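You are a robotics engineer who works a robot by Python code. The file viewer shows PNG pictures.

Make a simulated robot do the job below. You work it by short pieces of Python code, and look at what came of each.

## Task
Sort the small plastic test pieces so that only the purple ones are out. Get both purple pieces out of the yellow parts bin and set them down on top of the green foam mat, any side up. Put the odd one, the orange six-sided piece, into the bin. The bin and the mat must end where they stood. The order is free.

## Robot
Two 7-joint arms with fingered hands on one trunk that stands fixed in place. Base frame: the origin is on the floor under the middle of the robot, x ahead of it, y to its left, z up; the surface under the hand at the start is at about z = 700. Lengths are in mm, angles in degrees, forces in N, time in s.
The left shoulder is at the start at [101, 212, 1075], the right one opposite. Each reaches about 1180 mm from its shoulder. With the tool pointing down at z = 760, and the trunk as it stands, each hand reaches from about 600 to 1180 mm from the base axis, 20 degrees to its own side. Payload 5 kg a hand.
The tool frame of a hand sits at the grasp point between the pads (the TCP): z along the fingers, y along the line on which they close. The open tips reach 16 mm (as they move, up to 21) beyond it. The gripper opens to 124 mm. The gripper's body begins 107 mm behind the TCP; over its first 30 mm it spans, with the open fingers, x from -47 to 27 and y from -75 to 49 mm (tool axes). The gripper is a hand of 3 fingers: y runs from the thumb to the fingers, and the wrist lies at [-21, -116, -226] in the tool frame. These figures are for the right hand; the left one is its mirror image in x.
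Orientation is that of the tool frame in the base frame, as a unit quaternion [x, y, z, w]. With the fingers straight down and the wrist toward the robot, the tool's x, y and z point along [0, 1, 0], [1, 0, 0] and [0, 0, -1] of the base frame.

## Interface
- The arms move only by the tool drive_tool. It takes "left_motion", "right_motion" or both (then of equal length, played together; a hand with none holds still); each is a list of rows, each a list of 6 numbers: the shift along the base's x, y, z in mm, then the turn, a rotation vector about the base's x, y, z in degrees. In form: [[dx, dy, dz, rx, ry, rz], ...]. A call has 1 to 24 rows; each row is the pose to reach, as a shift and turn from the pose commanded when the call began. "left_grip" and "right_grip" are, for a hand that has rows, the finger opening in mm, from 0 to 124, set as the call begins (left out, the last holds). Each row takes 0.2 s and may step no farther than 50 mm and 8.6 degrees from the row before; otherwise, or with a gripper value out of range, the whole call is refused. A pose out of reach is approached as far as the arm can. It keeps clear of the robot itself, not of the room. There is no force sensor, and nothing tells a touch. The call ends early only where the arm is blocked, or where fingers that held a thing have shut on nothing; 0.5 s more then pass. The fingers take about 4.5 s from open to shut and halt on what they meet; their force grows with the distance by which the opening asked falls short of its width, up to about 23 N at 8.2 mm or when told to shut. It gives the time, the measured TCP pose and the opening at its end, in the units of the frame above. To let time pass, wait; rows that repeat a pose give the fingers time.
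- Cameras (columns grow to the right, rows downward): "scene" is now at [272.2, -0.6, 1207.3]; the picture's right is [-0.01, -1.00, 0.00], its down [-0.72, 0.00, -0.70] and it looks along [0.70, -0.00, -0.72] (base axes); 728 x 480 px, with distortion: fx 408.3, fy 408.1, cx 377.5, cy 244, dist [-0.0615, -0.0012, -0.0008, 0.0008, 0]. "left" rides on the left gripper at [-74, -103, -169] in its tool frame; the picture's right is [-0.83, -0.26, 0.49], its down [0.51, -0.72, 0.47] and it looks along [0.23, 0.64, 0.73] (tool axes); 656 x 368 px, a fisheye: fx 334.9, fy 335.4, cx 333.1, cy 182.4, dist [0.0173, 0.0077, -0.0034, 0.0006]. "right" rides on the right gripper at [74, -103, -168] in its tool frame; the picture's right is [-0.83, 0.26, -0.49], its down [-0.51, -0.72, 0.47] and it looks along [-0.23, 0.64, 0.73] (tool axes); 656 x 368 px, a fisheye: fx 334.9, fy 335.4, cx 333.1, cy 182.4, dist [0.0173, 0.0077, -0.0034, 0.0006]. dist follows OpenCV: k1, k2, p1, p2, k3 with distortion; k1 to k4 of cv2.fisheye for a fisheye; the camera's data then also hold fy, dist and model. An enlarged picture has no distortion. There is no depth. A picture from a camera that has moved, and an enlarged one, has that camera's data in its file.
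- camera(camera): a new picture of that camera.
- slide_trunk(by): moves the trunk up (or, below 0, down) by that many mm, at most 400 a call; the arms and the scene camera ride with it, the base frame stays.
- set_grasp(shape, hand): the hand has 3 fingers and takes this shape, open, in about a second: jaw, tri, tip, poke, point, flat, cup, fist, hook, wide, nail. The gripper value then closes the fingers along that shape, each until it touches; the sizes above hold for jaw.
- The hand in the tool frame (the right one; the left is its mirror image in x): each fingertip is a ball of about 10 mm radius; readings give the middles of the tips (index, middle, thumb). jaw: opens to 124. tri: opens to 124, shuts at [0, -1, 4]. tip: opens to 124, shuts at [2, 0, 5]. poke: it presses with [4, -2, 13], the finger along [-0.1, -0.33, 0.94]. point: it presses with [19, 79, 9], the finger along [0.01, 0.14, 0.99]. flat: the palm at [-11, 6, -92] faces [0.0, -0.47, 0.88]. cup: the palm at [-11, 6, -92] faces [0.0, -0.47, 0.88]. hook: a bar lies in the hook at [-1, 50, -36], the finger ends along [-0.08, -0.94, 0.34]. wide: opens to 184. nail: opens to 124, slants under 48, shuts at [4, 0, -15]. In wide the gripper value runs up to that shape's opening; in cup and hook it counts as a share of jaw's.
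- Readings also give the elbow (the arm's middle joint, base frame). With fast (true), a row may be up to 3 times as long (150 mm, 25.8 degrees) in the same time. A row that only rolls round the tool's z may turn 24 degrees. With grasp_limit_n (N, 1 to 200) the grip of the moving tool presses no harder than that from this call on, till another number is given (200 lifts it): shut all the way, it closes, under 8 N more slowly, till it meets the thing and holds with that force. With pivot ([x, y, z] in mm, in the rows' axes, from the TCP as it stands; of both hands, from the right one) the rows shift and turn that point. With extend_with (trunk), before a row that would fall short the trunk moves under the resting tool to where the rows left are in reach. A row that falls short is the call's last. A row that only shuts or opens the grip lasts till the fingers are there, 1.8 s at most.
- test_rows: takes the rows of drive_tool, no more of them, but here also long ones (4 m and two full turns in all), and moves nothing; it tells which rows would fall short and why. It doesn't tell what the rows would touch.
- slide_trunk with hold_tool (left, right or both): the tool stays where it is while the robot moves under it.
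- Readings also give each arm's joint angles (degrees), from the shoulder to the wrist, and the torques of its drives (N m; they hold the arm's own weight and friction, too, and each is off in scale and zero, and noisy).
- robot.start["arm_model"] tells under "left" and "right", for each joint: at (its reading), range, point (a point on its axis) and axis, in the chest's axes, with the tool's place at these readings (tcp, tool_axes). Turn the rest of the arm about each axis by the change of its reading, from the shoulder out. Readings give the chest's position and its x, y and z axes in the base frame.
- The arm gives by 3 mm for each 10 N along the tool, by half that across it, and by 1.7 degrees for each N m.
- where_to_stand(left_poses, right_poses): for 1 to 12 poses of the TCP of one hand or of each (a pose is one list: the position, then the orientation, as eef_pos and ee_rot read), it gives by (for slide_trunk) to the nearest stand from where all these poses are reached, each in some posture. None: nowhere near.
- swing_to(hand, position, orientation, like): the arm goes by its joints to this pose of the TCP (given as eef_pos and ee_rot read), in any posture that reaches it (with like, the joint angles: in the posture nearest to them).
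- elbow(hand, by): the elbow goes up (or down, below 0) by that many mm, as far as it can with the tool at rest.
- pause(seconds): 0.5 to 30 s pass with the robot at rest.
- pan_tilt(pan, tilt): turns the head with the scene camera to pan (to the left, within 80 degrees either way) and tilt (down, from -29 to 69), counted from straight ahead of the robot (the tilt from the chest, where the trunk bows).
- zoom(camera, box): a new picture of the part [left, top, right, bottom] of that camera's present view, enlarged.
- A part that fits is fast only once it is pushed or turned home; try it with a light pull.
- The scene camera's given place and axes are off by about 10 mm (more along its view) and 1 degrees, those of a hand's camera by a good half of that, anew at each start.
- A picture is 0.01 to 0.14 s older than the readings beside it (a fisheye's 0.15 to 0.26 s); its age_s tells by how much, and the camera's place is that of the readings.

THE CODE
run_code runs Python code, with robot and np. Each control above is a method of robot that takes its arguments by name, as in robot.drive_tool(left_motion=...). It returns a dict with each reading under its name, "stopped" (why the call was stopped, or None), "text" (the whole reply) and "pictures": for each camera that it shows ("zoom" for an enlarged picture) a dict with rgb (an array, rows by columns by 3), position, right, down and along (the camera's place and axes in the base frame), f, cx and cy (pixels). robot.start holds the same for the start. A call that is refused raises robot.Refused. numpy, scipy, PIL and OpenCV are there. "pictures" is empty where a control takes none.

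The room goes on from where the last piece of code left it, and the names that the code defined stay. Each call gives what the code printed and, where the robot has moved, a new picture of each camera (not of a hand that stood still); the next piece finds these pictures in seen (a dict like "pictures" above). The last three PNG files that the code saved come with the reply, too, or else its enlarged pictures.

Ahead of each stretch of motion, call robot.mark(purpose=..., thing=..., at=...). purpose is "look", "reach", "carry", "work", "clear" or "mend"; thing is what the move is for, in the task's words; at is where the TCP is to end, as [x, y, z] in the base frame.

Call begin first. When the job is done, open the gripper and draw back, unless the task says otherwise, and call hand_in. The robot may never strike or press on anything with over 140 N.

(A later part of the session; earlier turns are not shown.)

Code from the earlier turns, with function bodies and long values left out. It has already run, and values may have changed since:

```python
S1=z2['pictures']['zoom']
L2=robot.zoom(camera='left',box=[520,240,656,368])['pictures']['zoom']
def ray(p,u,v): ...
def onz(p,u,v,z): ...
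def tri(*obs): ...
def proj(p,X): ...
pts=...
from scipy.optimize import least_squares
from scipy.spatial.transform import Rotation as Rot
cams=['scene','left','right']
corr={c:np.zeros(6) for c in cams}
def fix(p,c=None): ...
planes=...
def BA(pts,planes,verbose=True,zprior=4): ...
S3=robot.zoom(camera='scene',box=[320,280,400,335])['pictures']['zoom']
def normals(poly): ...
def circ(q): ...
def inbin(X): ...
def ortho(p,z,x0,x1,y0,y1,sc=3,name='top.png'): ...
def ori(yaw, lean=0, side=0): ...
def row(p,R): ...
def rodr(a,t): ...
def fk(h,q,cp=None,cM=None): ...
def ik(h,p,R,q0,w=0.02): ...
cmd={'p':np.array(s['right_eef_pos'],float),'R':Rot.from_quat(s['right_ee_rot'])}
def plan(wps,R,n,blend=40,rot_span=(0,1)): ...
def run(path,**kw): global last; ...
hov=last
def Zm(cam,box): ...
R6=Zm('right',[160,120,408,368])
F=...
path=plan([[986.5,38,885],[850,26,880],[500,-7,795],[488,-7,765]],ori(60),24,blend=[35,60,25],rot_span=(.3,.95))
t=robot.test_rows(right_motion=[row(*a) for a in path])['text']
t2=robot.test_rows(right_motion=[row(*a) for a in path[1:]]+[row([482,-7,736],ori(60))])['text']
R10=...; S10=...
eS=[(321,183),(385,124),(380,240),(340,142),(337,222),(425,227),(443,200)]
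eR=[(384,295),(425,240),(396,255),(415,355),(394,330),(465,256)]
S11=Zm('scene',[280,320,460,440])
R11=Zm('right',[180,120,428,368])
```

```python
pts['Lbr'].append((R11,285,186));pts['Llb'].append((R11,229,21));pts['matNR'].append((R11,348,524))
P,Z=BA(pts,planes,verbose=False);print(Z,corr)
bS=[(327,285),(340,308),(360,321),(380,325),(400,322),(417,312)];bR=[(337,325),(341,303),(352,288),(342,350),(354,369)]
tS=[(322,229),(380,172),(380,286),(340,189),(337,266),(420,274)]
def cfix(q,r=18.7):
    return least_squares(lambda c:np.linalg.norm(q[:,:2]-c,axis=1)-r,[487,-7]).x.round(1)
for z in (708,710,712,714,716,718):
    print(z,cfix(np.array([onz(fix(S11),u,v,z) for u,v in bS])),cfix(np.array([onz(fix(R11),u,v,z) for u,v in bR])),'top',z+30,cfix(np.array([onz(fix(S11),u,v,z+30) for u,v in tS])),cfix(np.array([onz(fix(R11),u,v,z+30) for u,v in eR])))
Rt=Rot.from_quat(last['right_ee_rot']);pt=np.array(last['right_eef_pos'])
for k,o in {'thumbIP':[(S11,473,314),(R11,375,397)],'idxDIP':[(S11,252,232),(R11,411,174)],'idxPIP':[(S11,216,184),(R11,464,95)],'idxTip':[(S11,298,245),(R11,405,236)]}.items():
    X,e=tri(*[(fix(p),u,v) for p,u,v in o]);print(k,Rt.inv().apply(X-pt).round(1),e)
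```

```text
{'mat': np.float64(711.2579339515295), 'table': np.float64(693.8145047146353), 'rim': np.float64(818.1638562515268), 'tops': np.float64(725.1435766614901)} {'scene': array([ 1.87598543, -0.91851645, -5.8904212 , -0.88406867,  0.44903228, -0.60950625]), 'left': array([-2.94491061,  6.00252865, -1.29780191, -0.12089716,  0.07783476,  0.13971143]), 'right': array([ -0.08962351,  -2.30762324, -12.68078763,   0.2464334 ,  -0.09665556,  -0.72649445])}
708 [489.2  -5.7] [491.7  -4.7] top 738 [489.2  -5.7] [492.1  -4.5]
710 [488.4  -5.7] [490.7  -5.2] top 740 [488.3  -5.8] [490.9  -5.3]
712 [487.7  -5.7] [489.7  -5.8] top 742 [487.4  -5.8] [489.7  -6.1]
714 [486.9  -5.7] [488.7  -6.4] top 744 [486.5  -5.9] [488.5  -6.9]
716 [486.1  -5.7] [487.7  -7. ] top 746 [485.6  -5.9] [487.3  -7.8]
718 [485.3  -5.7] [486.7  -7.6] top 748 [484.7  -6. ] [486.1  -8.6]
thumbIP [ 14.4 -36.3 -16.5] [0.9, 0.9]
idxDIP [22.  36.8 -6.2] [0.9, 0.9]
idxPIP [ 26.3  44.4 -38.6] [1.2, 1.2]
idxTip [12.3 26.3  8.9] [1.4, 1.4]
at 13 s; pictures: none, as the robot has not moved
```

```python
def tool2base(r,x): return np.array(r['right_eef_pos'])+Rot.from_quat(r['right_ee_rot']).apply(x)
known={}
pts['kIdx1']=F['idxTip'];known['kIdx1']=tool2base(hov,hov['right_fingertips'][0])
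pts['kMid1']=F['midTip'];known['kMid1']=tool2base(hov,hov['right_fingertips'][1])
pts['kIdx2']=[(S11,298,245),(R11,405,236)];known['kIdx2']=tool2base(last,last['right_fingertips'][0])
def BA(pts,planes,verbose=True,zprior=4):
    names=list(pts);pl=list(planes)
    x0=np.concatenate([np.concatenate([corr[c] for c in cams])]+[tri(*[(fix(p),u,v) for p,u,v in pts[n]])[0] for n in names]+[np.zeros(len(pl))])
    for i,k in enumerate(pl): x0[18+3*len(names)+i]=np.mean([x0[18+3*names.index(n)+2] for n in planes[k]])
    obs=[]
    for i,n in enumerate(names):
        for p,u,v in pts[n]:
            q=fix(p,np.zeros(6));o,d=ray(q,u,v);M=np.stack([q['right'],q['down'],q['along']],1)
            obs.append((i,cams.index(p['cam']),o,M,M.T@d))
    I,CI,O,MM,DC=[np.array(a) for a in zip(*obs)]
    def res(x):
        C=x[:18].reshape(3,6);X=x[18:18+3*len(names)].reshape(-1,3);Z=x[18+3*len(names):]
        Rs=Rot.from_rotvec(np.radians(C[:,3:])).as_matrix()
        w=X[I]-O-np.einsum('nij,nj->ni',MM,C[CI,:3]);d=np.einsum('nij,njk,nk->ni',MM,Rs[CI],DC)
        r=list((np.cross(w,d)/(0.7+0.0008*np.linalg.norm(w,axis=1))[:,None]).ravel())
        r+=list(C[0]/[8,8,12,.8,.8,.8])+list(C[1]/[4,4,6,.45,.45,.45])+list(C[2]/[4,4,6,.45,.45,.45])
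        for j,k in enumerate(pl):
            r+=[(X[names.index(n),2]-Z[j])/0.5 for n in planes[k]]
            if k=='table': r.append((Z[j]-700)/zprior)
        for n,K in known.items(): r+=list((X[names.index(n)]-K)/1.0)
        return np.array(r)
    sol=least_squares(res,x0);x=sol.x
    for i,c in enumerate(cams): corr[c]=x[6*i:6*i+6]
    P={n:x[18+3*i:21+3*i] for i,n in enumerate(names)}
    print('cost',sol.cost,{c:corr[c].round(2) for c in cams},dict(zip(pl,x[-len(pl):].round(1))))
    if verbose:
        for n in names: print(n,P[n].round(1),tri(*[(fix(p),u,v) for p,u,v in pts[n]])[1],(P[n]-known[n]).round(1) if n in known else '')
    return P,dict(zip(pl,x[-len(pl):]))
P,Z=BA(pts,planes)
for z in (712,714,716,718):
    print(z,cfix(np.array([onz(fix(S11),u,v,z) for u,v in bS])),cfix(np.array([onz(fix(R11),u,v,z) for u,v in bR])))
```

```text
cost 35.76583171032635 {'scene': array([ 7.05, -1.88, -4.79, -0.72,  0.4 , -0.53]), 'left': array([ 0.72,  2.91, -3.54, -0.08,  0.06,  0.07]), 'right': array([  2.7 ,   0.98, -14.66,   0.39,   0.09,  -0.56])} {'mat': np.float64(715.8), 'table': np.float64(698.3), 'rim': np.float64(821.9), 'tops': np.float64(727.5)}
matFR [641.4 -21.3 715.7] [0.1, 0.5, 0.4] 
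matFL [602.3 152.1 715.7] [0.4, 0.5, 0.5] 
orange [603.7  10.6 746.5] [0.3, 0.0, 0.3] 
Xv [562.3   8.5 715.7] [0.2, 0.1, 0.2] 
Xtl [583.   46.7 715.8] [0.3, 0.5, 0.8] 
Xbr [507.7 -37.7 715.8] [0.1, 0.7, 0.6] 
Lbr [459.5  39.3 715.8] [0.1, 0.2, 1.1, 0.1, 1.4] 
scr1 [675.6  85.9 698.3] [0.5, 0.4, 0.3] 
scr2 [672.6  60.5 698.3] [0.1, 0.4, 0.3] 
binNR [867.8 -88.9 821.9] [0.3, 0.8, 0.6] 
binFR [1005.8 -136.   821.9] [0.4, 0.4, 0.1] 
binFL [1079.9   83.6  821.9] [0.3, 0.3, 0.3] 
binNL [943.5 129.3 821.9] [0.7, 0.5, 0.8] 
binNRb [871.7 -86.9 698.8] [0.5, 0.3, 0.8] 
binNLb [945.5 125.8 697.7] [0.3, 0.7, 0.6] 
clampT [1136.7  120.9  815.2] [0.6, 0.7, 1.5, 2.1, 1.3] 
scr3 [ 897.5 -145.6  698.2] [0.8, 1.1, 0.4] 
rib1 [930.   96.1 808.2] [0.8, 0.5, 0.3, 1.4, 1.1] 
rib4 [871.6 -70.8 809.3] [0.0, 0.3, 0.3] 
cyl [990.3  35.7 727.8] [0.1, 0.1] 
p1 [981.7 -36.4 727.6] [0.1, 0.6, 1.5, 1.9] 
p2 [975.4 -56.8 727.5] [0.9, 0.6, 0.7] 
p0 [964.1 -21.7 727.5] [0.0, 0.0] 
p4 [946.5 -34.3 727.5] [0.3, 0.3] 
rib2 [910.7  40.2 808.2] [1.0, 0.3, 0.1, 1.3, 0.9] 
matNL [428.2 113.3 715.8] [0.1, 0.1] 
matNR [466.7 -60.6 715.8] [0.4, 1.2, 0.3, 1.2] 
Xbl [494.2  26.9 715.8] [0.3, 0.8, 0.3, 0.2] 
Llb [445.7 102.9 715.8] [0.2, 0.8, 0.4, 0.5, 1.7] 
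kIdx1 [1019.2   61.   860.5] [0.2, 1.0, 1.0] [0.5 1.1 0.1]
kMid1 [1029.9   40.2  860.5] [1.1, 1.3, 1.1] [ 0.   0.6 -0.4]
kIdx2 [490.6  15.6 732.2] [1.2, 1.2] [ 0.1 -0.1 -0. ]
712 [490.7 -10.2] [492.7  -9.1]
714 [489.9 -10.2] [491.7  -9.7]
716 [489.1 -10.2] [490.7 -10.3]
718 [488.3 -10.2] [489.7 -10.9]
at 13 s; pictures: none, as the robot has not moved
```

```python
robot.mark(purpose='clear',thing='purple cylinder on the green foam mat',at=[485.5,-7,735.5])
r=run([(cmd['p'],cmd['R'])],right_grip=54)
path=plan([[487,-7,785],[603.4,13.4,785],[603.4,13.4,768]],ori(12.3),13,blend=[18,15],rot_span=(.3,1))
t=robot.test_rows(right_motion=[row(*a) for a in path])['text'];print(t)
print(max((path[i+1][1]*path[i][1].inv()).magnitude() for i in range(len(path)-1))*57.3)
if t.startswith('every row') and r['right_finger_gap']>48:
    robot.mark(purpose='reach',thing='orange six-sided piece',at=[603.4,13.4,738])
    r=run(path)
    S12=Zm('scene',[270,250,450,410]);R12=Zm('right',[180,120,428,368]);L12=Zm('left',[520,220,656,368])
```

```text
stopped None {'clock': 15.0, 'right_eef_pos': [486.6, -8.6, 737.1], 'right_ee_rot': [0.258, 0.966, 0.0, -0.001], 'right_finger_gap': 51.4, 'right_shape': 'jaw', 'right_fingertips': [[9.5, 36.8, 4.9], [-16.4, 36.3, 5.2], [0.1, -37.4, 4.0]], 'right_joint angles': [85.1, 47.4, -64.8, 140.9, -128.0, 71.8, -155.6], 'right_joint torques': [29.21, 4.5, 11.25, 5.38, -0.52, -1.11, -0.21], 'right_elbow': [371.4, -540.5, 859.5], "right joints allow a turn about the tool's z of": [10.0, -10.0], 'chest position': [85.4, 0.1, 1086.7]}
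every row is in reach
right fingertips at the last pose, as now bent (base frame): [[638.0, 30.0, 764.0], [643.0, 5.0, 764.0], [567.0, 5.0, 765.0]]
8.214318816709644
stopped None {'clock': 18.1, 'right_eef_pos': [604.8, 13.1, 770.1], 'right_ee_rot': [0.627, 0.779, 0.002, 0.0], 'right_finger_gap': 51.4, 'right_shape': 'jaw', 'right_fingertips': [[9.5, 36.8, 4.9], [-16.4, 36.3, 5.2], [0.1, -37.4, 4.0]], 'right_joint angles': [91.7, 33.6, -65.5, 132.2, -146.4, 98.6, -113.5], 'right_joint torques': [35.31, -0.13, 12.12, 5.18, -1.06, -0.59, -0.05], 'right_elbow': [451.1, -450.1, 849.0], "right joints allow a turn about the tool's z of": [290.0, -50.0], 'chest position': [85.7, -1.1, 1086.7]}
at 18 s; pictures: scene, right, 049_zoom.png, 050_zoom.png, 051_zoom.png
```

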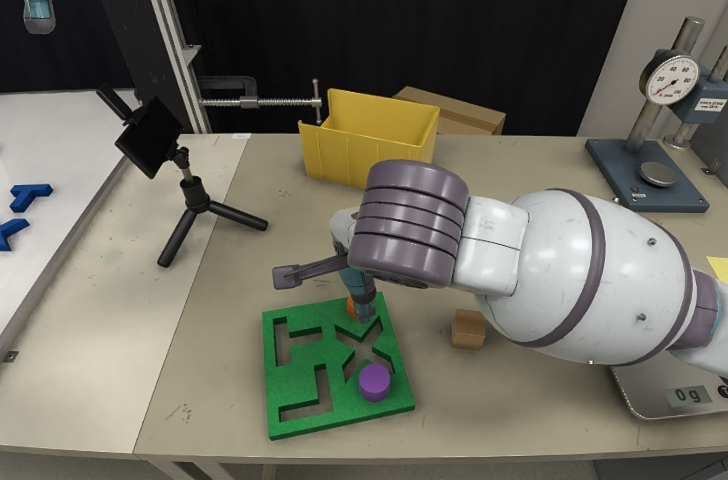

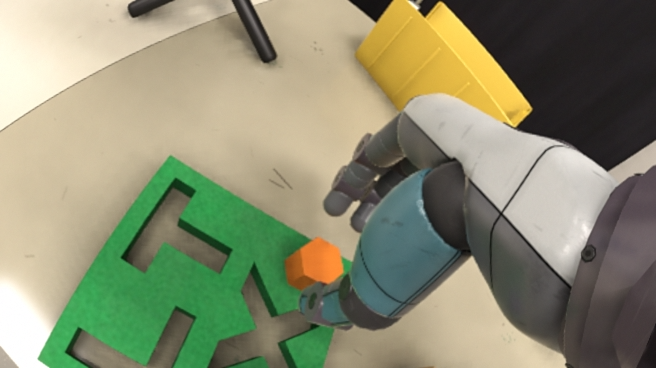

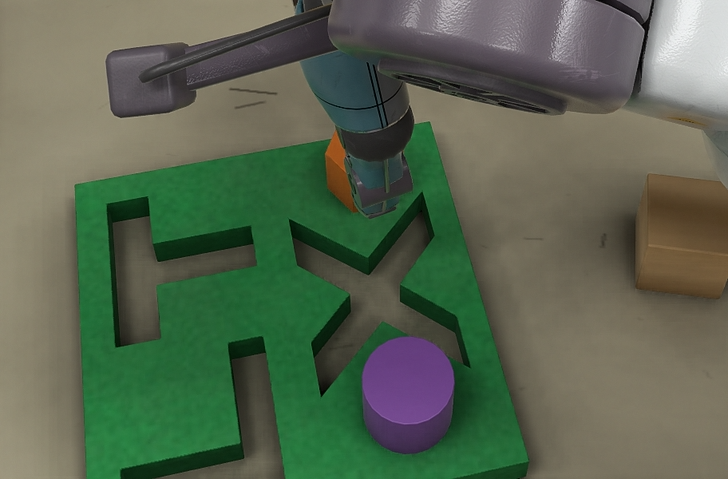

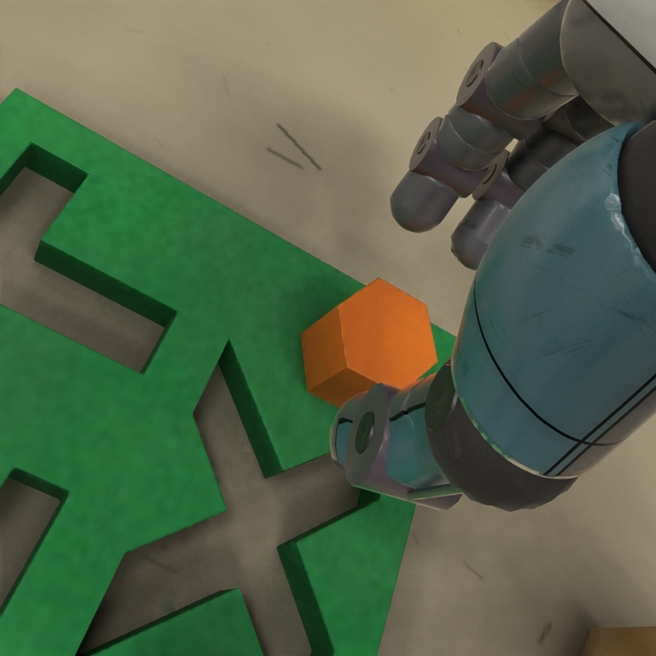

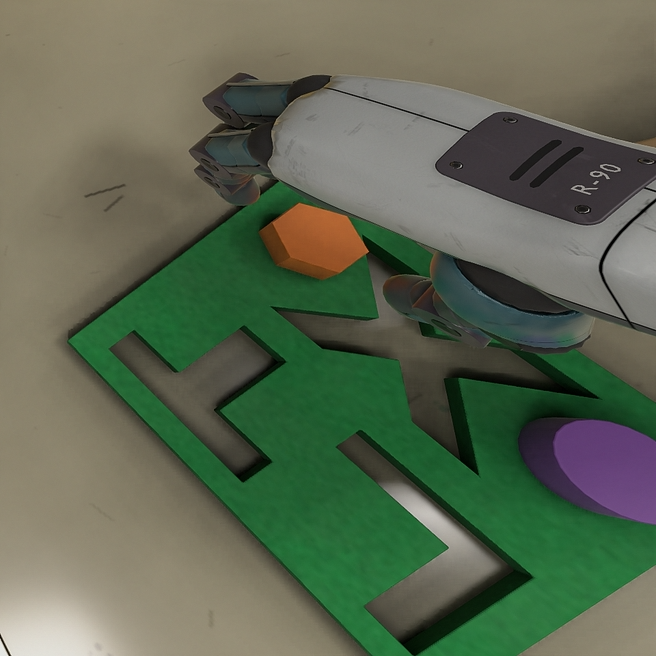

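```python
pts['Xtl'].append((R12,229,339));pts['Xv'].append((R12,282,470));pts['matFL'].append((R12,17,89));pts['scr1'].append((R12,277,125));pts['scr2'].append((R12,321,169))
pts['h0']=[(S3,287,101),(R12,379,278)];pts['h1']=[(S3,399,82),(R12,426,304)];pts['h2']=[(S3,476,152),(R12,438,361)];pts['h4']=[(S3,325,264),(R12,346,368)];pts['h5']=[(S3,247,192),(R12,339,307)]
planes['hex']=['h0','h1','h2','h4','h5']
P,Z=BA(pts,planes,verbose=False)
oc=(P['h1']+P['h4']+P['h2']+P['h5'])/4
oc2=np.mean([onz(fix(R12),u,v,Z['hex']) for u,v in [(426,304),(438,361),(346,368),(339,307)]],0);print(oc,oc2)
g=oc2+3*ori(12.3).apply([1,0,0]);g[2]=737;g[0]-=1;print(g)
if np.linalg.norm(g[:2]-cmd['p'][:2])<6:
    robot.mark(purpose='reach',thing='orange six-sided piece',at=[float(a) for a in g])
    r=run(plan([g],ori(12.3),4))
    r=run([(cmd['p'],cmd['R'])],right_grip=0);og=r
    R13=Zm('right',[180,120,428,368]);L13=Zm('left',[520,220,656,368])
```

```text
cost 37.88798080770148 {'scene': array([ 6.77, -1.02, -5.32, -0.67,  0.42, -0.61]), 'left': array([ 0.65,  3.46, -4.62, -0.11,  0.05, -0.  ]), 'right': array([  2.15,   0.64, -15.68,   0.39,   0.13,  -0.66])} {'mat': np.float64(716.5), 'table': np.float64(698.7), 'rim': np.float64(822.5), 'tops': np.float64(728.2), 'hex': np.float64(748.4)}
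[601.60575608  10.07568962 748.37900906] [601.55332077  10.10455871 748.37984474]
[599.91422961  13.03569543 737.        ]
stopped None {'clock': 19.3, 'right_eef_pos': [600.1, 13.7, 738.7], 'right_ee_rot': [0.626, 0.78, 0.002, 0.0], 'right_finger_gap': 51.4, 'right_shape': 'jaw', 'right_fingertips': [[9.5, 36.8, 4.9], [-16.4, 36.3, 5.2], [0.1, -37.4, 4.0]], 'right_joint angles': [89.6, 34.4, -67.7, 131.7, -149.6, 96.1, -113.1], 'right_joint torques': [33.83, 0.82, 11.24, 5.06, -1.2, -0.51, -0.27], 'right_elbow': [438.7, -453.6, 837.2], "right joints allow a turn about the tool's z of": [290.0, -50.0], 'chest position': [85.8, -1.0, 1086.7]}
stopped None {'clock': 21.0, 'right_eef_pos': [600.2, 13.8, 738.6], 'right_ee_rot': [0.626, 0.78, 0.002, 0.0], 'right_finger_gap': 26.2, 'right_shape': 'jaw', 'right_fingertips': [[9.3, 20.7, 4.3], [-15.4, 23.2, 3.9], [0.0, -26.3, 4.9]], 'right_joint angles': [89.6, 34.4, -67.7, 131.7, -149.6, 96.0, -113.1], 'right_joint torques': [35.03, 2.01, 10.81, 4.29, -1.15, -0.51, -0.11], 'right_elbow': [440.2, -455.9, 838.3], "right joints allow a turn about the tool's z of": [290.0, -50.0], 'chest position': [85.8, -1.0, 1086.6]}
at 21 s; pictures: scene, right, 055_zoom.png, 056_zoom.png
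```

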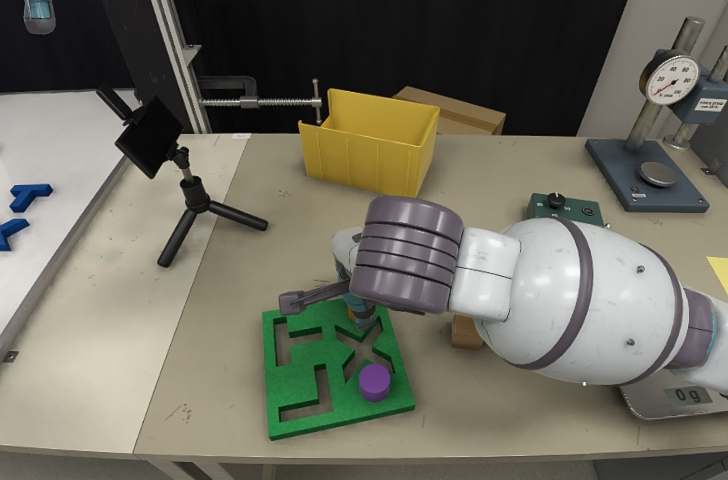

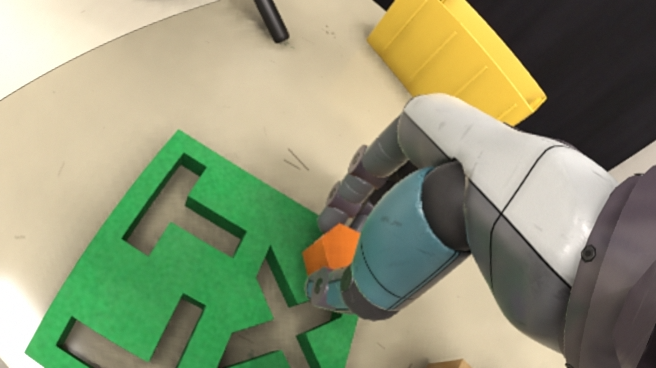

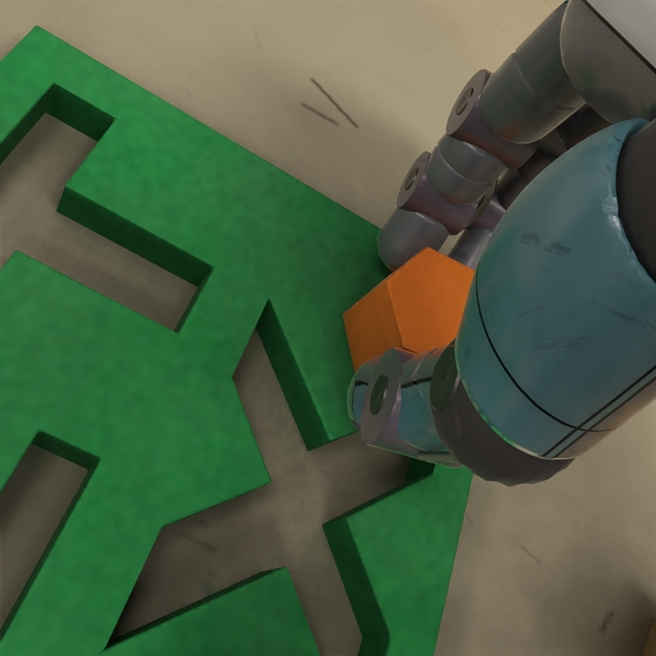

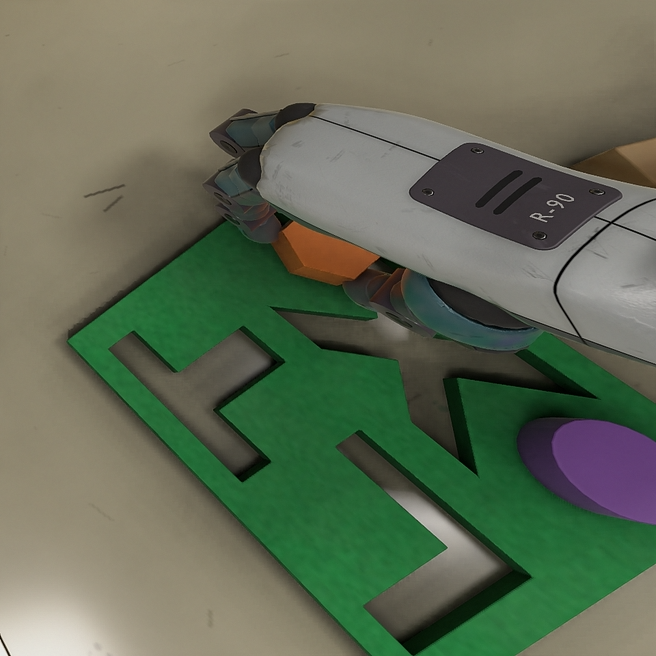

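```python
p0=cmd['p']
path=plan([[p0[0],p0[1],790],[820,27,885],[986.5,38,885],[986.5,38,850]],ori(30),19,blend=[30,60,30],rot_span=(.12,.85))
t=robot.test_rows(right_motion=[row(*a) for a in path]+[row([986.5,38,721],ori(30))])['text'];print(t)
if t.startswith('every row'):
    robot.mark(purpose='carry',thing='orange six-sided piece into the yellow bin',at=[986.5,38,721])
    r=run(path)
    R14=Zm('right',[160,120,408,368]);L14=Zm('left',[420,0,620,180])
```

```text
every row is in reach
right fingertips at the last pose, as now bent (base frame): [[1001.0, 56.0, 717.0], [1015.0, 36.0, 718.0], [965.0, 24.0, 718.0]]
stopped None {'clock': 25.2, 'right_eef_pos': [986.6, 37.3, 850.6], 'right_ee_rot': [0.501, 0.865, 0.0, -0.001], 'right_finger_gap': 26.2, 'right_shape': 'jaw', 'right_fingertips': [[9.3, 20.7, 4.3], [-15.4, 23.2, 3.9], [0.0, -26.3, 4.9]], 'right_joint angles': [112.6, 15.5, -62.2, 65.0, -121.6, 69.0, -166.3], 'right_joint torques': [56.84, -2.2, 12.06, 6.23, -0.3, -1.18, -0.09], 'right_elbow': [562.8, -310.6, 974.3], "right joints allow a turn about the tool's z of": [110.0, 0.0], 'chest position': [85.8, -1.0, 1087.1]}
at 25 s; pictures: scene, right, 060_zoom.png, 061_zoom.png
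```

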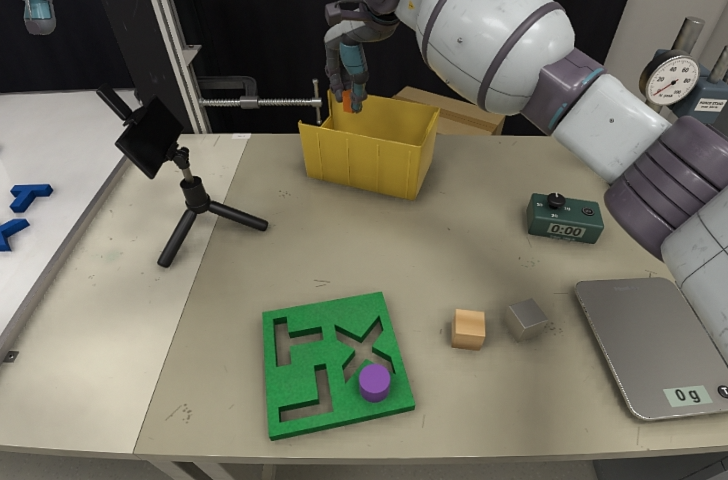

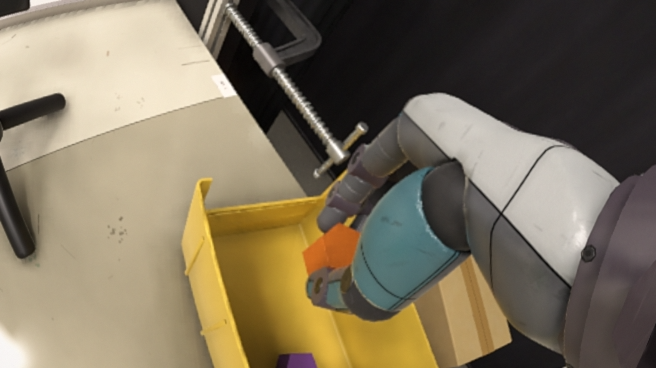

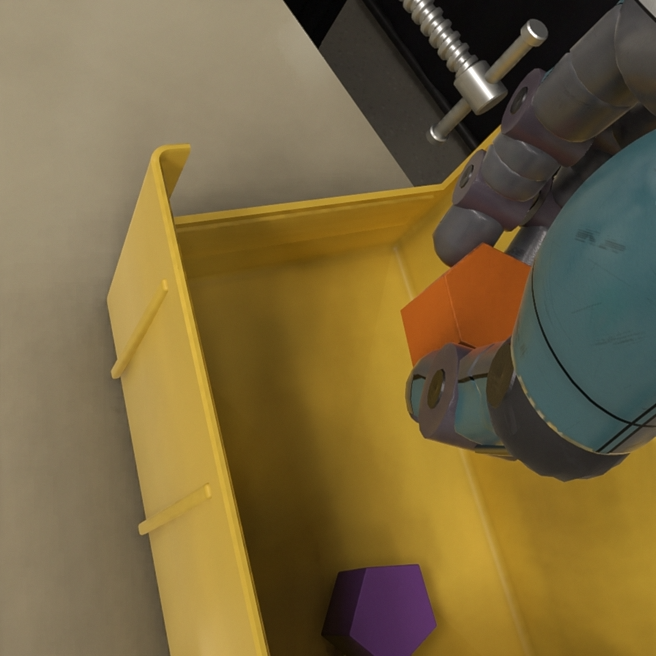

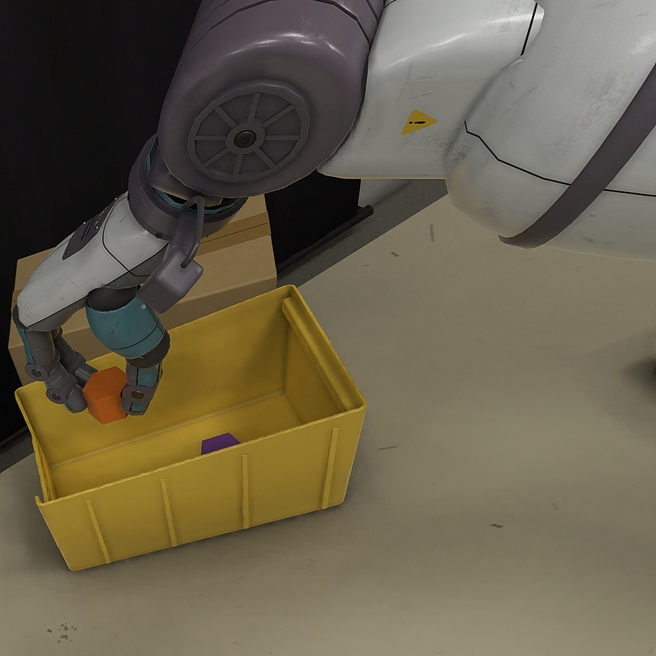

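```python
r=run(plan([[986.5,38,721]],ori(30),8));low=r
R15=Zm('right',[230,130,430,368]);L15=Zm('left',[430,20,590,170]);S15=Zm('scene',[290,70,450,180])
```

```text
stopped None {'clock': 27.1, 'right_eef_pos': [987.5, 37.4, 724.8], 'right_ee_rot': [0.501, 0.866, 0.0, -0.001], 'right_finger_gap': 26.7, 'right_shape': 'jaw', 'right_fingertips': [[9.3, 20.7, 4.3], [-15.4, 23.2, 3.9], [0.4, -26.2, 3.1]], 'right_joint angles': [105.1, 15.0, -64.5, 62.3, -125.3, 60.2, -167.2], 'right_joint torques': [52.43, -2.86, 10.22, 5.38, -0.06, -0.61, -0.07], 'right_elbow': [540.6, -304.9, 916.4], "right joints allow a turn about the tool's z of": [100.0, 0.0], 'chest position': [83.8, -0.6, 1087.1]}
at 27 s; pictures: scene, right, 064_zoom.png, 065_zoom.png, 066_zoom.png
```

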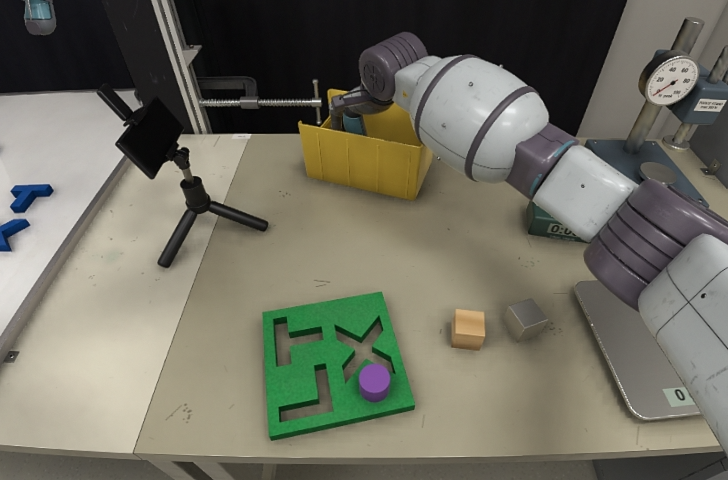

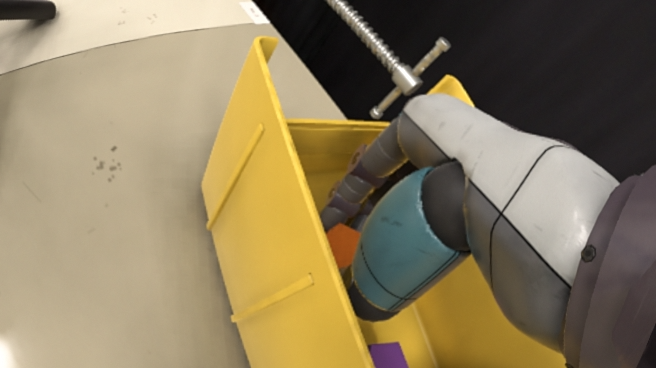

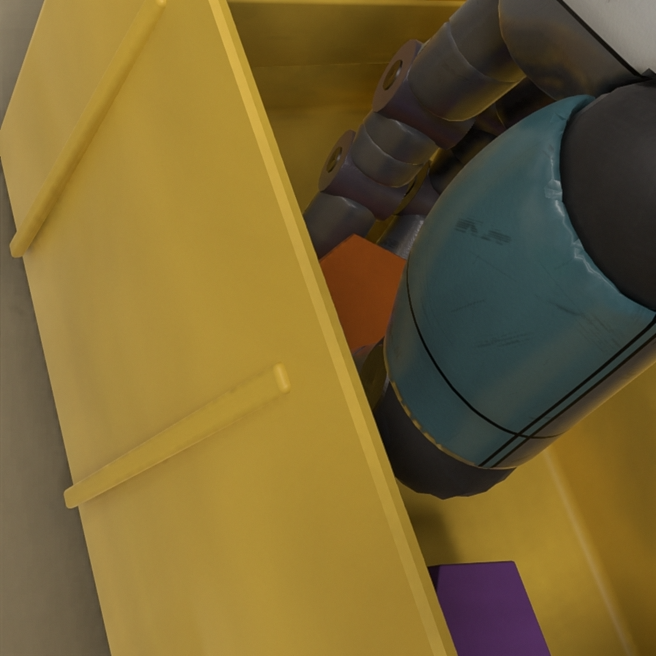

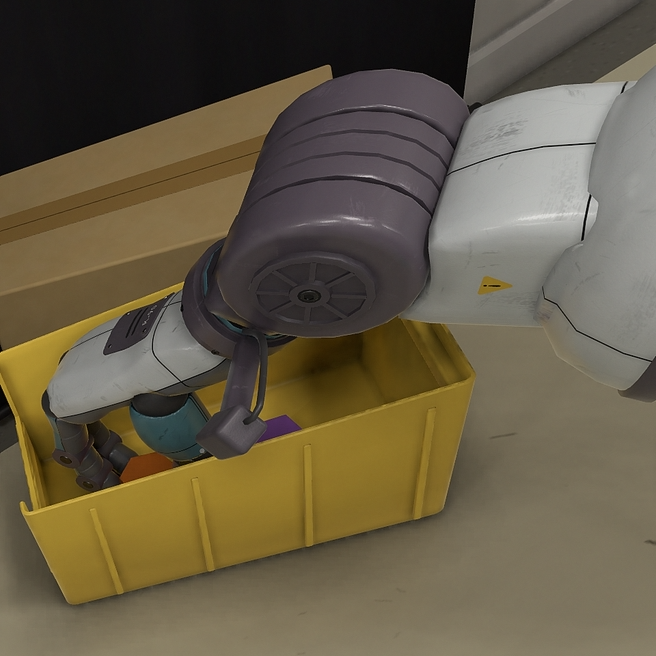

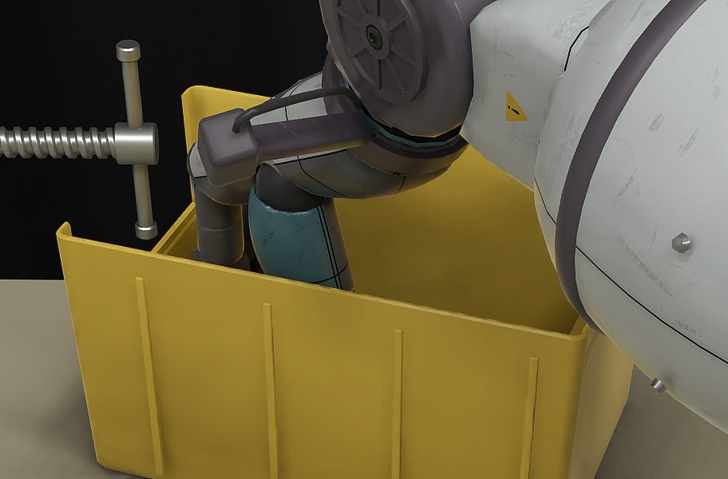

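```python
for p,px in ((R14,[(365,567),(418,564),(437,625),(351,632)]),(R6,[(340,564),(392,560),(410,618),(324,626)])):
    for z in (728,732):
        q=np.array([onz(fix(p),u,v,z) for u,v in px]);print(z,circ(q),q[:,:2].round(1).tolist())
print(onz(fix(R15),515,561,730),onz(fix(R15),440,565,730))
print('cyl in same picture',onz(fix(R6),313,405,730))
robot.mark(purpose='clear',thing='orange six-sided piece in the yellow bin',at=[986.5,38,721])
r=run([(cmd['p'],cmd['R'])],right_grip=53)
```

```text
728 (array([961.18111435, -42.52752253]), np.float64(18.83930085058496)) [[960.7, -23.2], [978.7, -37.1], [971.8, -58.5], [943.7, -36.3]]
732 (array([959.74430756, -41.35129308]), np.float64(18.590802798034616)) [[959.2, -22.3], [977.1, -36.0], [970.2, -57.1], [942.5, -35.2]]
728 (array([964.12609035, -40.90134238]), np.float64(19.224983178389436)) [[963.7, -21.4], [982.2, -35.1], [975.5, -56.6], [946.3, -34.1]]
732 (array([962.76695308, -39.81186477]), np.float64(18.985073412801498)) [[962.3, -20.6], [980.6, -34.1], [974.0, -55.3], [945.2, -33.1]]
[979.29279935 -38.12776757 730.        ] [961.03674505 -24.22524681 730.        ]
cyl in same picture [989.13580226  35.84836015 730.        ]
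stopped None {'clock': 28.6, 'right_eef_pos': [986.3, 38.9, 722.3], 'right_ee_rot': [0.502, 0.865, 0.0, -0.001], 'right_finger_gap': 52.3, 'right_shape': 'jaw', 'right_fingertips': [[8.4, 35.5, 4.6], [-16.0, 36.3, 5.0], [0.2, -37.0, 4.3]], 'right_joint angles': [105.0, 15.0, -64.6, 62.3, -125.3, 60.2, -167.2], 'right_joint torques': [55.86, -2.65, 11.41, 7.18, -0.23, -1.13, 0.2], 'right_elbow': [546.1, -303.1, 912.8], "right joints allow a turn about the tool's z of": [100.0, 0.0], 'chest position': [85.0, 0.4, 1086.6]}
at 29 s; pictures: scene, right
```

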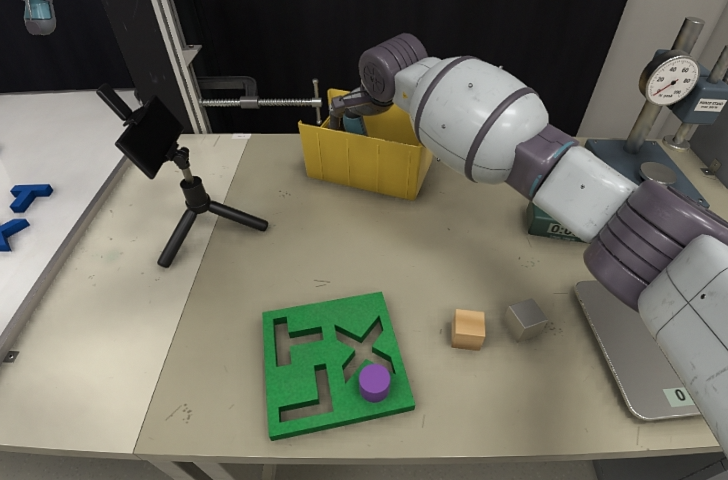

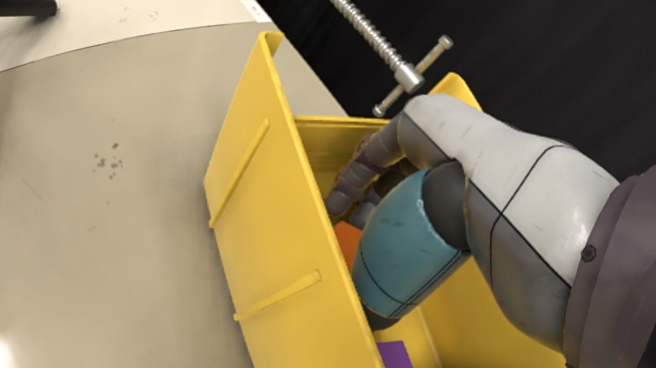

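```python
robot.mark(purpose='reach',thing='purple pentagon in the yellow bin',at=[961.2,-39.8,722])
r=run(plan([[986.5,38,762],[961.2,-39.8,762],[961.2,-39.8,752]],ori(28),10,blend=[12,9],rot_span=(.3,.9)))
R16=Zm('right',[230,130,430,368]);L16=Zm('left',[430,20,590,170]);S16=Zm('scene',[290,70,450,180])
```

```text
stopped None {'clock': 31.0, 'right_eef_pos': [962.0, -39.9, 753.9], 'right_ee_rot': [0.515, 0.857, 0.0, 0.001], 'right_finger_gap': 52.3, 'right_shape': 'jaw', 'right_fingertips': [[8.4, 35.5, 4.6], [-16.0, 36.3, 5.0], [0.2, -37.0, 4.3]], 'right_joint angles': [104.0, 24.4, -62.6, 73.5, -124.2, 63.9, -165.0], 'right_joint torques': [51.78, -0.07, 13.8, 5.4, -0.17, -1.06, -0.03], 'right_elbow': [523.3, -380.1, 919.4], "right joints allow a turn about the tool's z of": [130.0, 0.0], 'chest position': [84.8, 0.4, 1087.1]}
at 31 s; pictures: scene, right, 071_zoom.png, 072_zoom.png, 073_zoom.png
```

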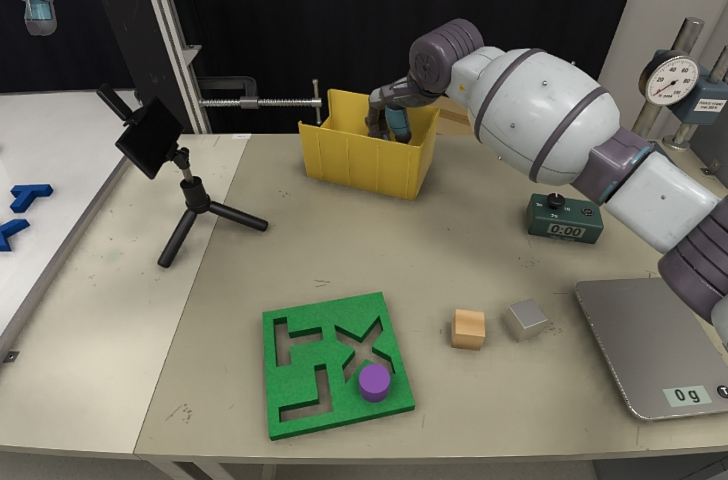

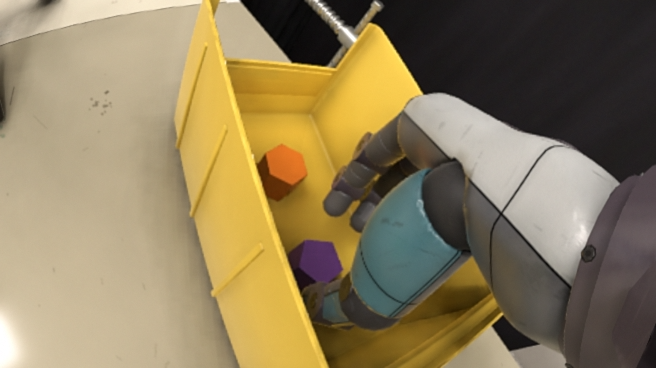

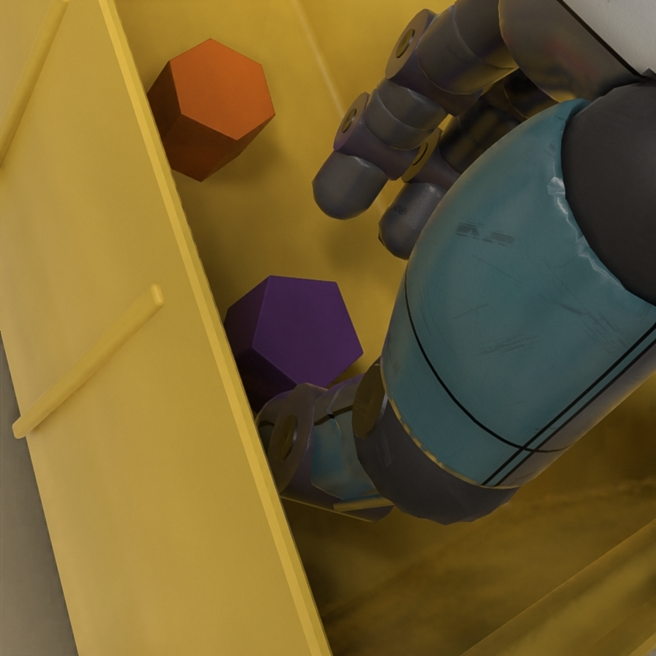

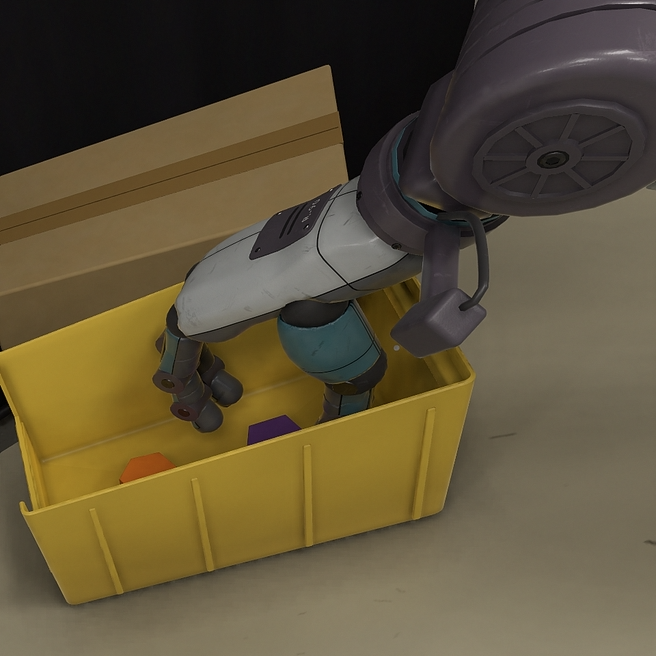

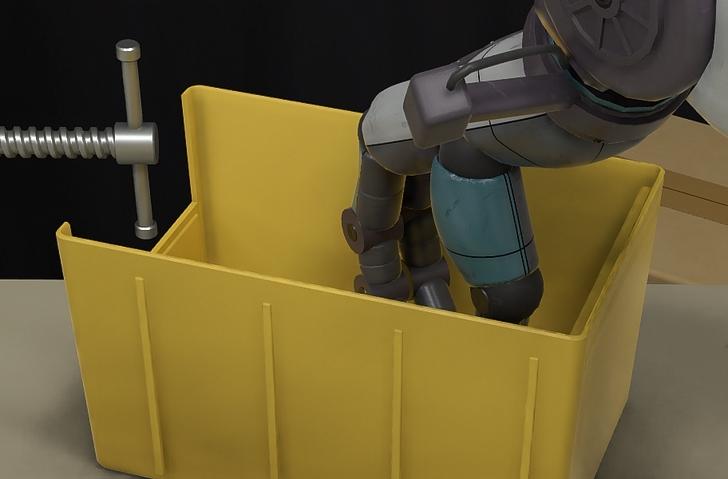

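```python
Rt=Rot.from_quat(last['right_ee_rot']);pt=np.array(last['right_eef_pos'])
for z in (729,731,733):
    c,rad=circ(np.array([onz(fix(R16),u,v,z) for u,v in [(270,275),(337,282),(364,351),(252,348)]]));print(z,c,rad,Rt.inv().apply(np.r_[c,z]-pt))
c,rad=circ(np.array([onz(fix(R16),u,v,731) for u,v in [(270,275),(337,282),(364,351),(252,348)]]))
g=np.r_[c,721.5]+1.5*ori(28).apply([1,0,0]);print(g)
if np.linalg.norm(g[:2]-cmd['p'][:2])<3.5:
    g[:2]=(g[:2]+cmd['p'][:2])/2
    robot.mark(purpose='reach',thing='purple pentagon in the yellow bin',at=[float(a) for a in g])
    r=run(plan([g],ori(28),4))
    if r['stopped'] is None and abs(r['right_eef_pos'][2]-g[2])<3:
        r=run([(cmd['p'],cmd['R'])],right_grip=0);pg=r
    R17=Zm('right',[230,130,430,368]);L17=Zm('left',[430,20,590,170])
```

```text
729 [961.82024252 -41.87655417] 19.251231209117112 [-1.61822511 -1.1121308  24.90167849]
731 [960.49915555 -41.72267998] 19.062877724653823 [-0.86569786 -2.20436083 22.89925887]
733 [959.17806859 -41.56880579] 18.874524240199115 [-0.11317062 -3.29659086 20.89683925]
[959.79494821 -40.39825859 721.5       ]
stopped None {'clock': 32.3, 'right_eef_pos': [961.3, -41.4, 721.9], 'right_ee_rot': [0.515, 0.857, -0.001, 0.001], 'right_finger_gap': 52.3, 'right_shape': 'jaw', 'right_fingertips': [[8.4, 35.5, 4.6], [-16.0, 36.3, 5.0], [0.2, -37.0, 4.3]], 'right_joint angles': [102.4, 24.4, -63.4, 72.6, -125.0, 61.6, -165.2], 'right_joint torques': [53.35, -1.36, 15.24, 7.57, -0.38, -1.15, -0.07], 'right_elbow': [517.1, -379.6, 904.7], "right joints allow a turn about the tool's z of": [130.0, 0.0], 'chest position': [84.9, 0.5, 1087.1]}
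stopped None {'clock': 34.5, 'right_eef_pos': [961.2, -41.5, 722.2], 'right_ee_rot': [0.515, 0.857, 0.0, 0.001], 'right_finger_gap': 22.3, 'right_shape': 'jaw', 'right_fingertips': [[8.5, 21.7, 5.7], [-15.7, 17.3, 5.7], [-0.7, -24.4, 4.6]], 'right_joint angles': [102.4, 24.4, -63.3, 72.6, -125.0, 61.6, -165.2], 'right_joint torques': [53.15, -0.19, 12.79, 5.28, -0.26, -1.08, -0.24], 'right_elbow': [517.1, -379.6, 904.7], "right joints allow a turn about the tool's z of": [130.0, 0.0], 'chest position': [84.8, 0.4, 1087.1]}
at 35 s; pictures: scene, right, 077_zoom.png, 078_zoom.png
```

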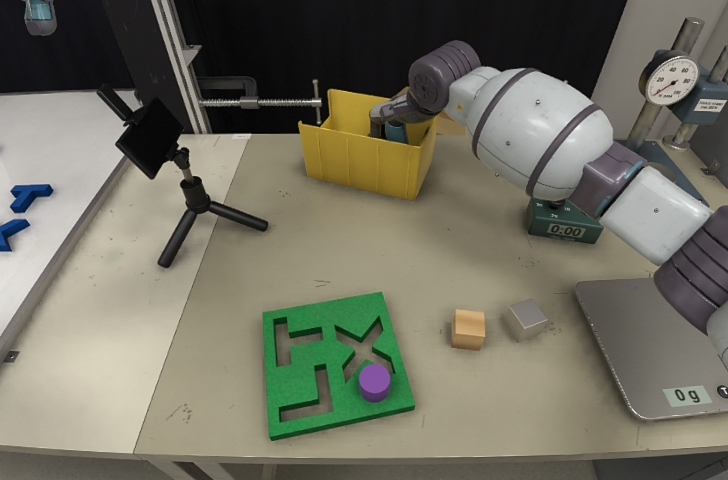

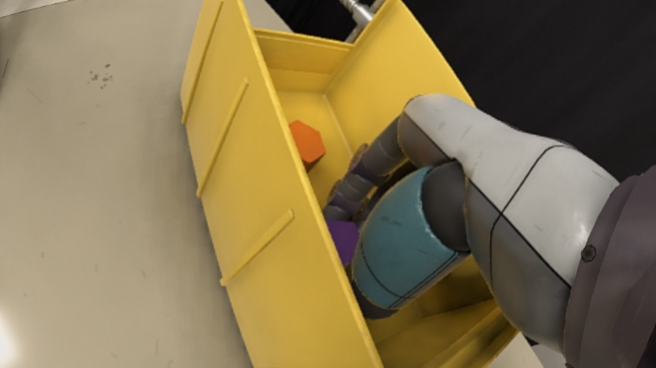

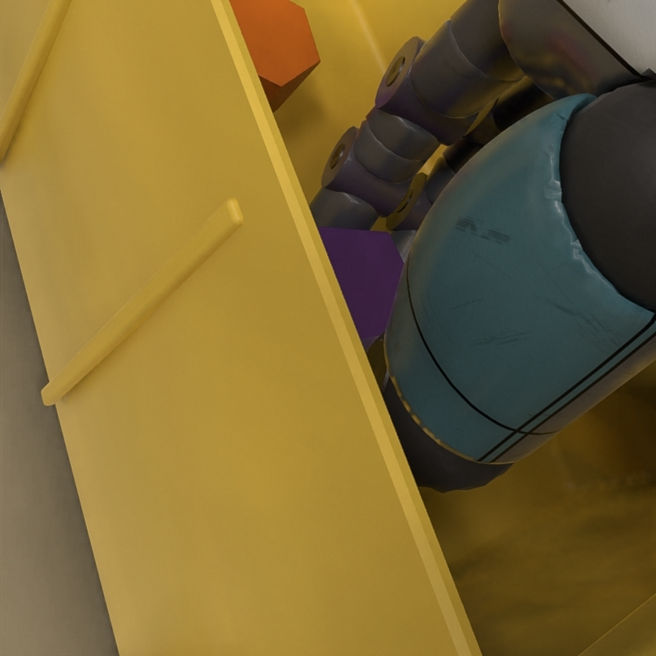

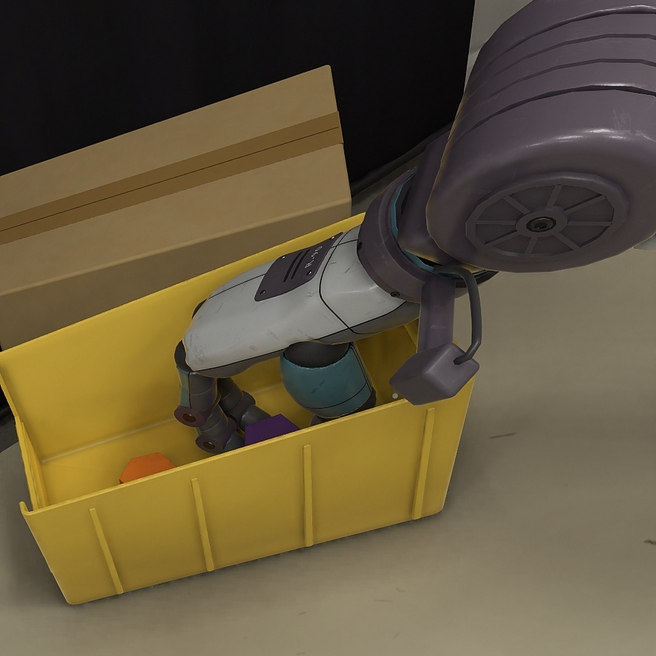

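```python
p0=cmd['p']
path=plan([[p0[0]+2,p0[1]+6,885],[810,-12,882],[602.5,15.5,795],[602.5,15.5,760]],ori(28),20,blend=[35,55,25])
t=robot.test_rows(right_motion=[row(*a) for a in path]+[row([602.5,15.5,735],ori(28))])['text'];print(t)
if t.startswith('every row'):
    robot.mark(purpose='carry',thing='purple pentagon to the green foam mat',at=[602.5,15.5,735])
    r=run(path)
    S18=Zm('scene',[270,250,450,410]);R18=Zm('right',[180,120,428,368]);L18=Zm('left',[520,220,656,368])
```

```text
every row is in reach
right fingertips at the last pose, as now bent (base frame): [[619.0, 32.0, 731.0], [626.0, 9.0, 731.0], [582.0, 4.0, 732.0]]
stopped None {'clock': 38.9, 'right_eef_pos': [602.2, 15.4, 761.7], 'right_ee_rot': [0.515, 0.857, -0.001, 0.001], 'right_finger_gap': 21.2, 'right_shape': 'jaw', 'right_fingertips': [[8.2, 22.1, 4.6], [-14.9, 17.0, 3.8], [-0.7, -24.4, 4.6]], 'right_joint angles': [93.8, 38.0, -67.8, 131.3, -139.9, 85.3, -126.1], 'right_joint torques': [35.18, 0.6, 12.55, 5.7, -1.05, -0.75, -0.1], 'right_elbow': [443.4, -479.2, 869.3], "right joints allow a turn about the tool's z of": [300.0, -40.0], 'chest position': [84.9, 0.4, 1087.0]}
at 39 s; pictures: scene, right, 082_zoom.png, 083_zoom.png, 084_zoom.png
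```

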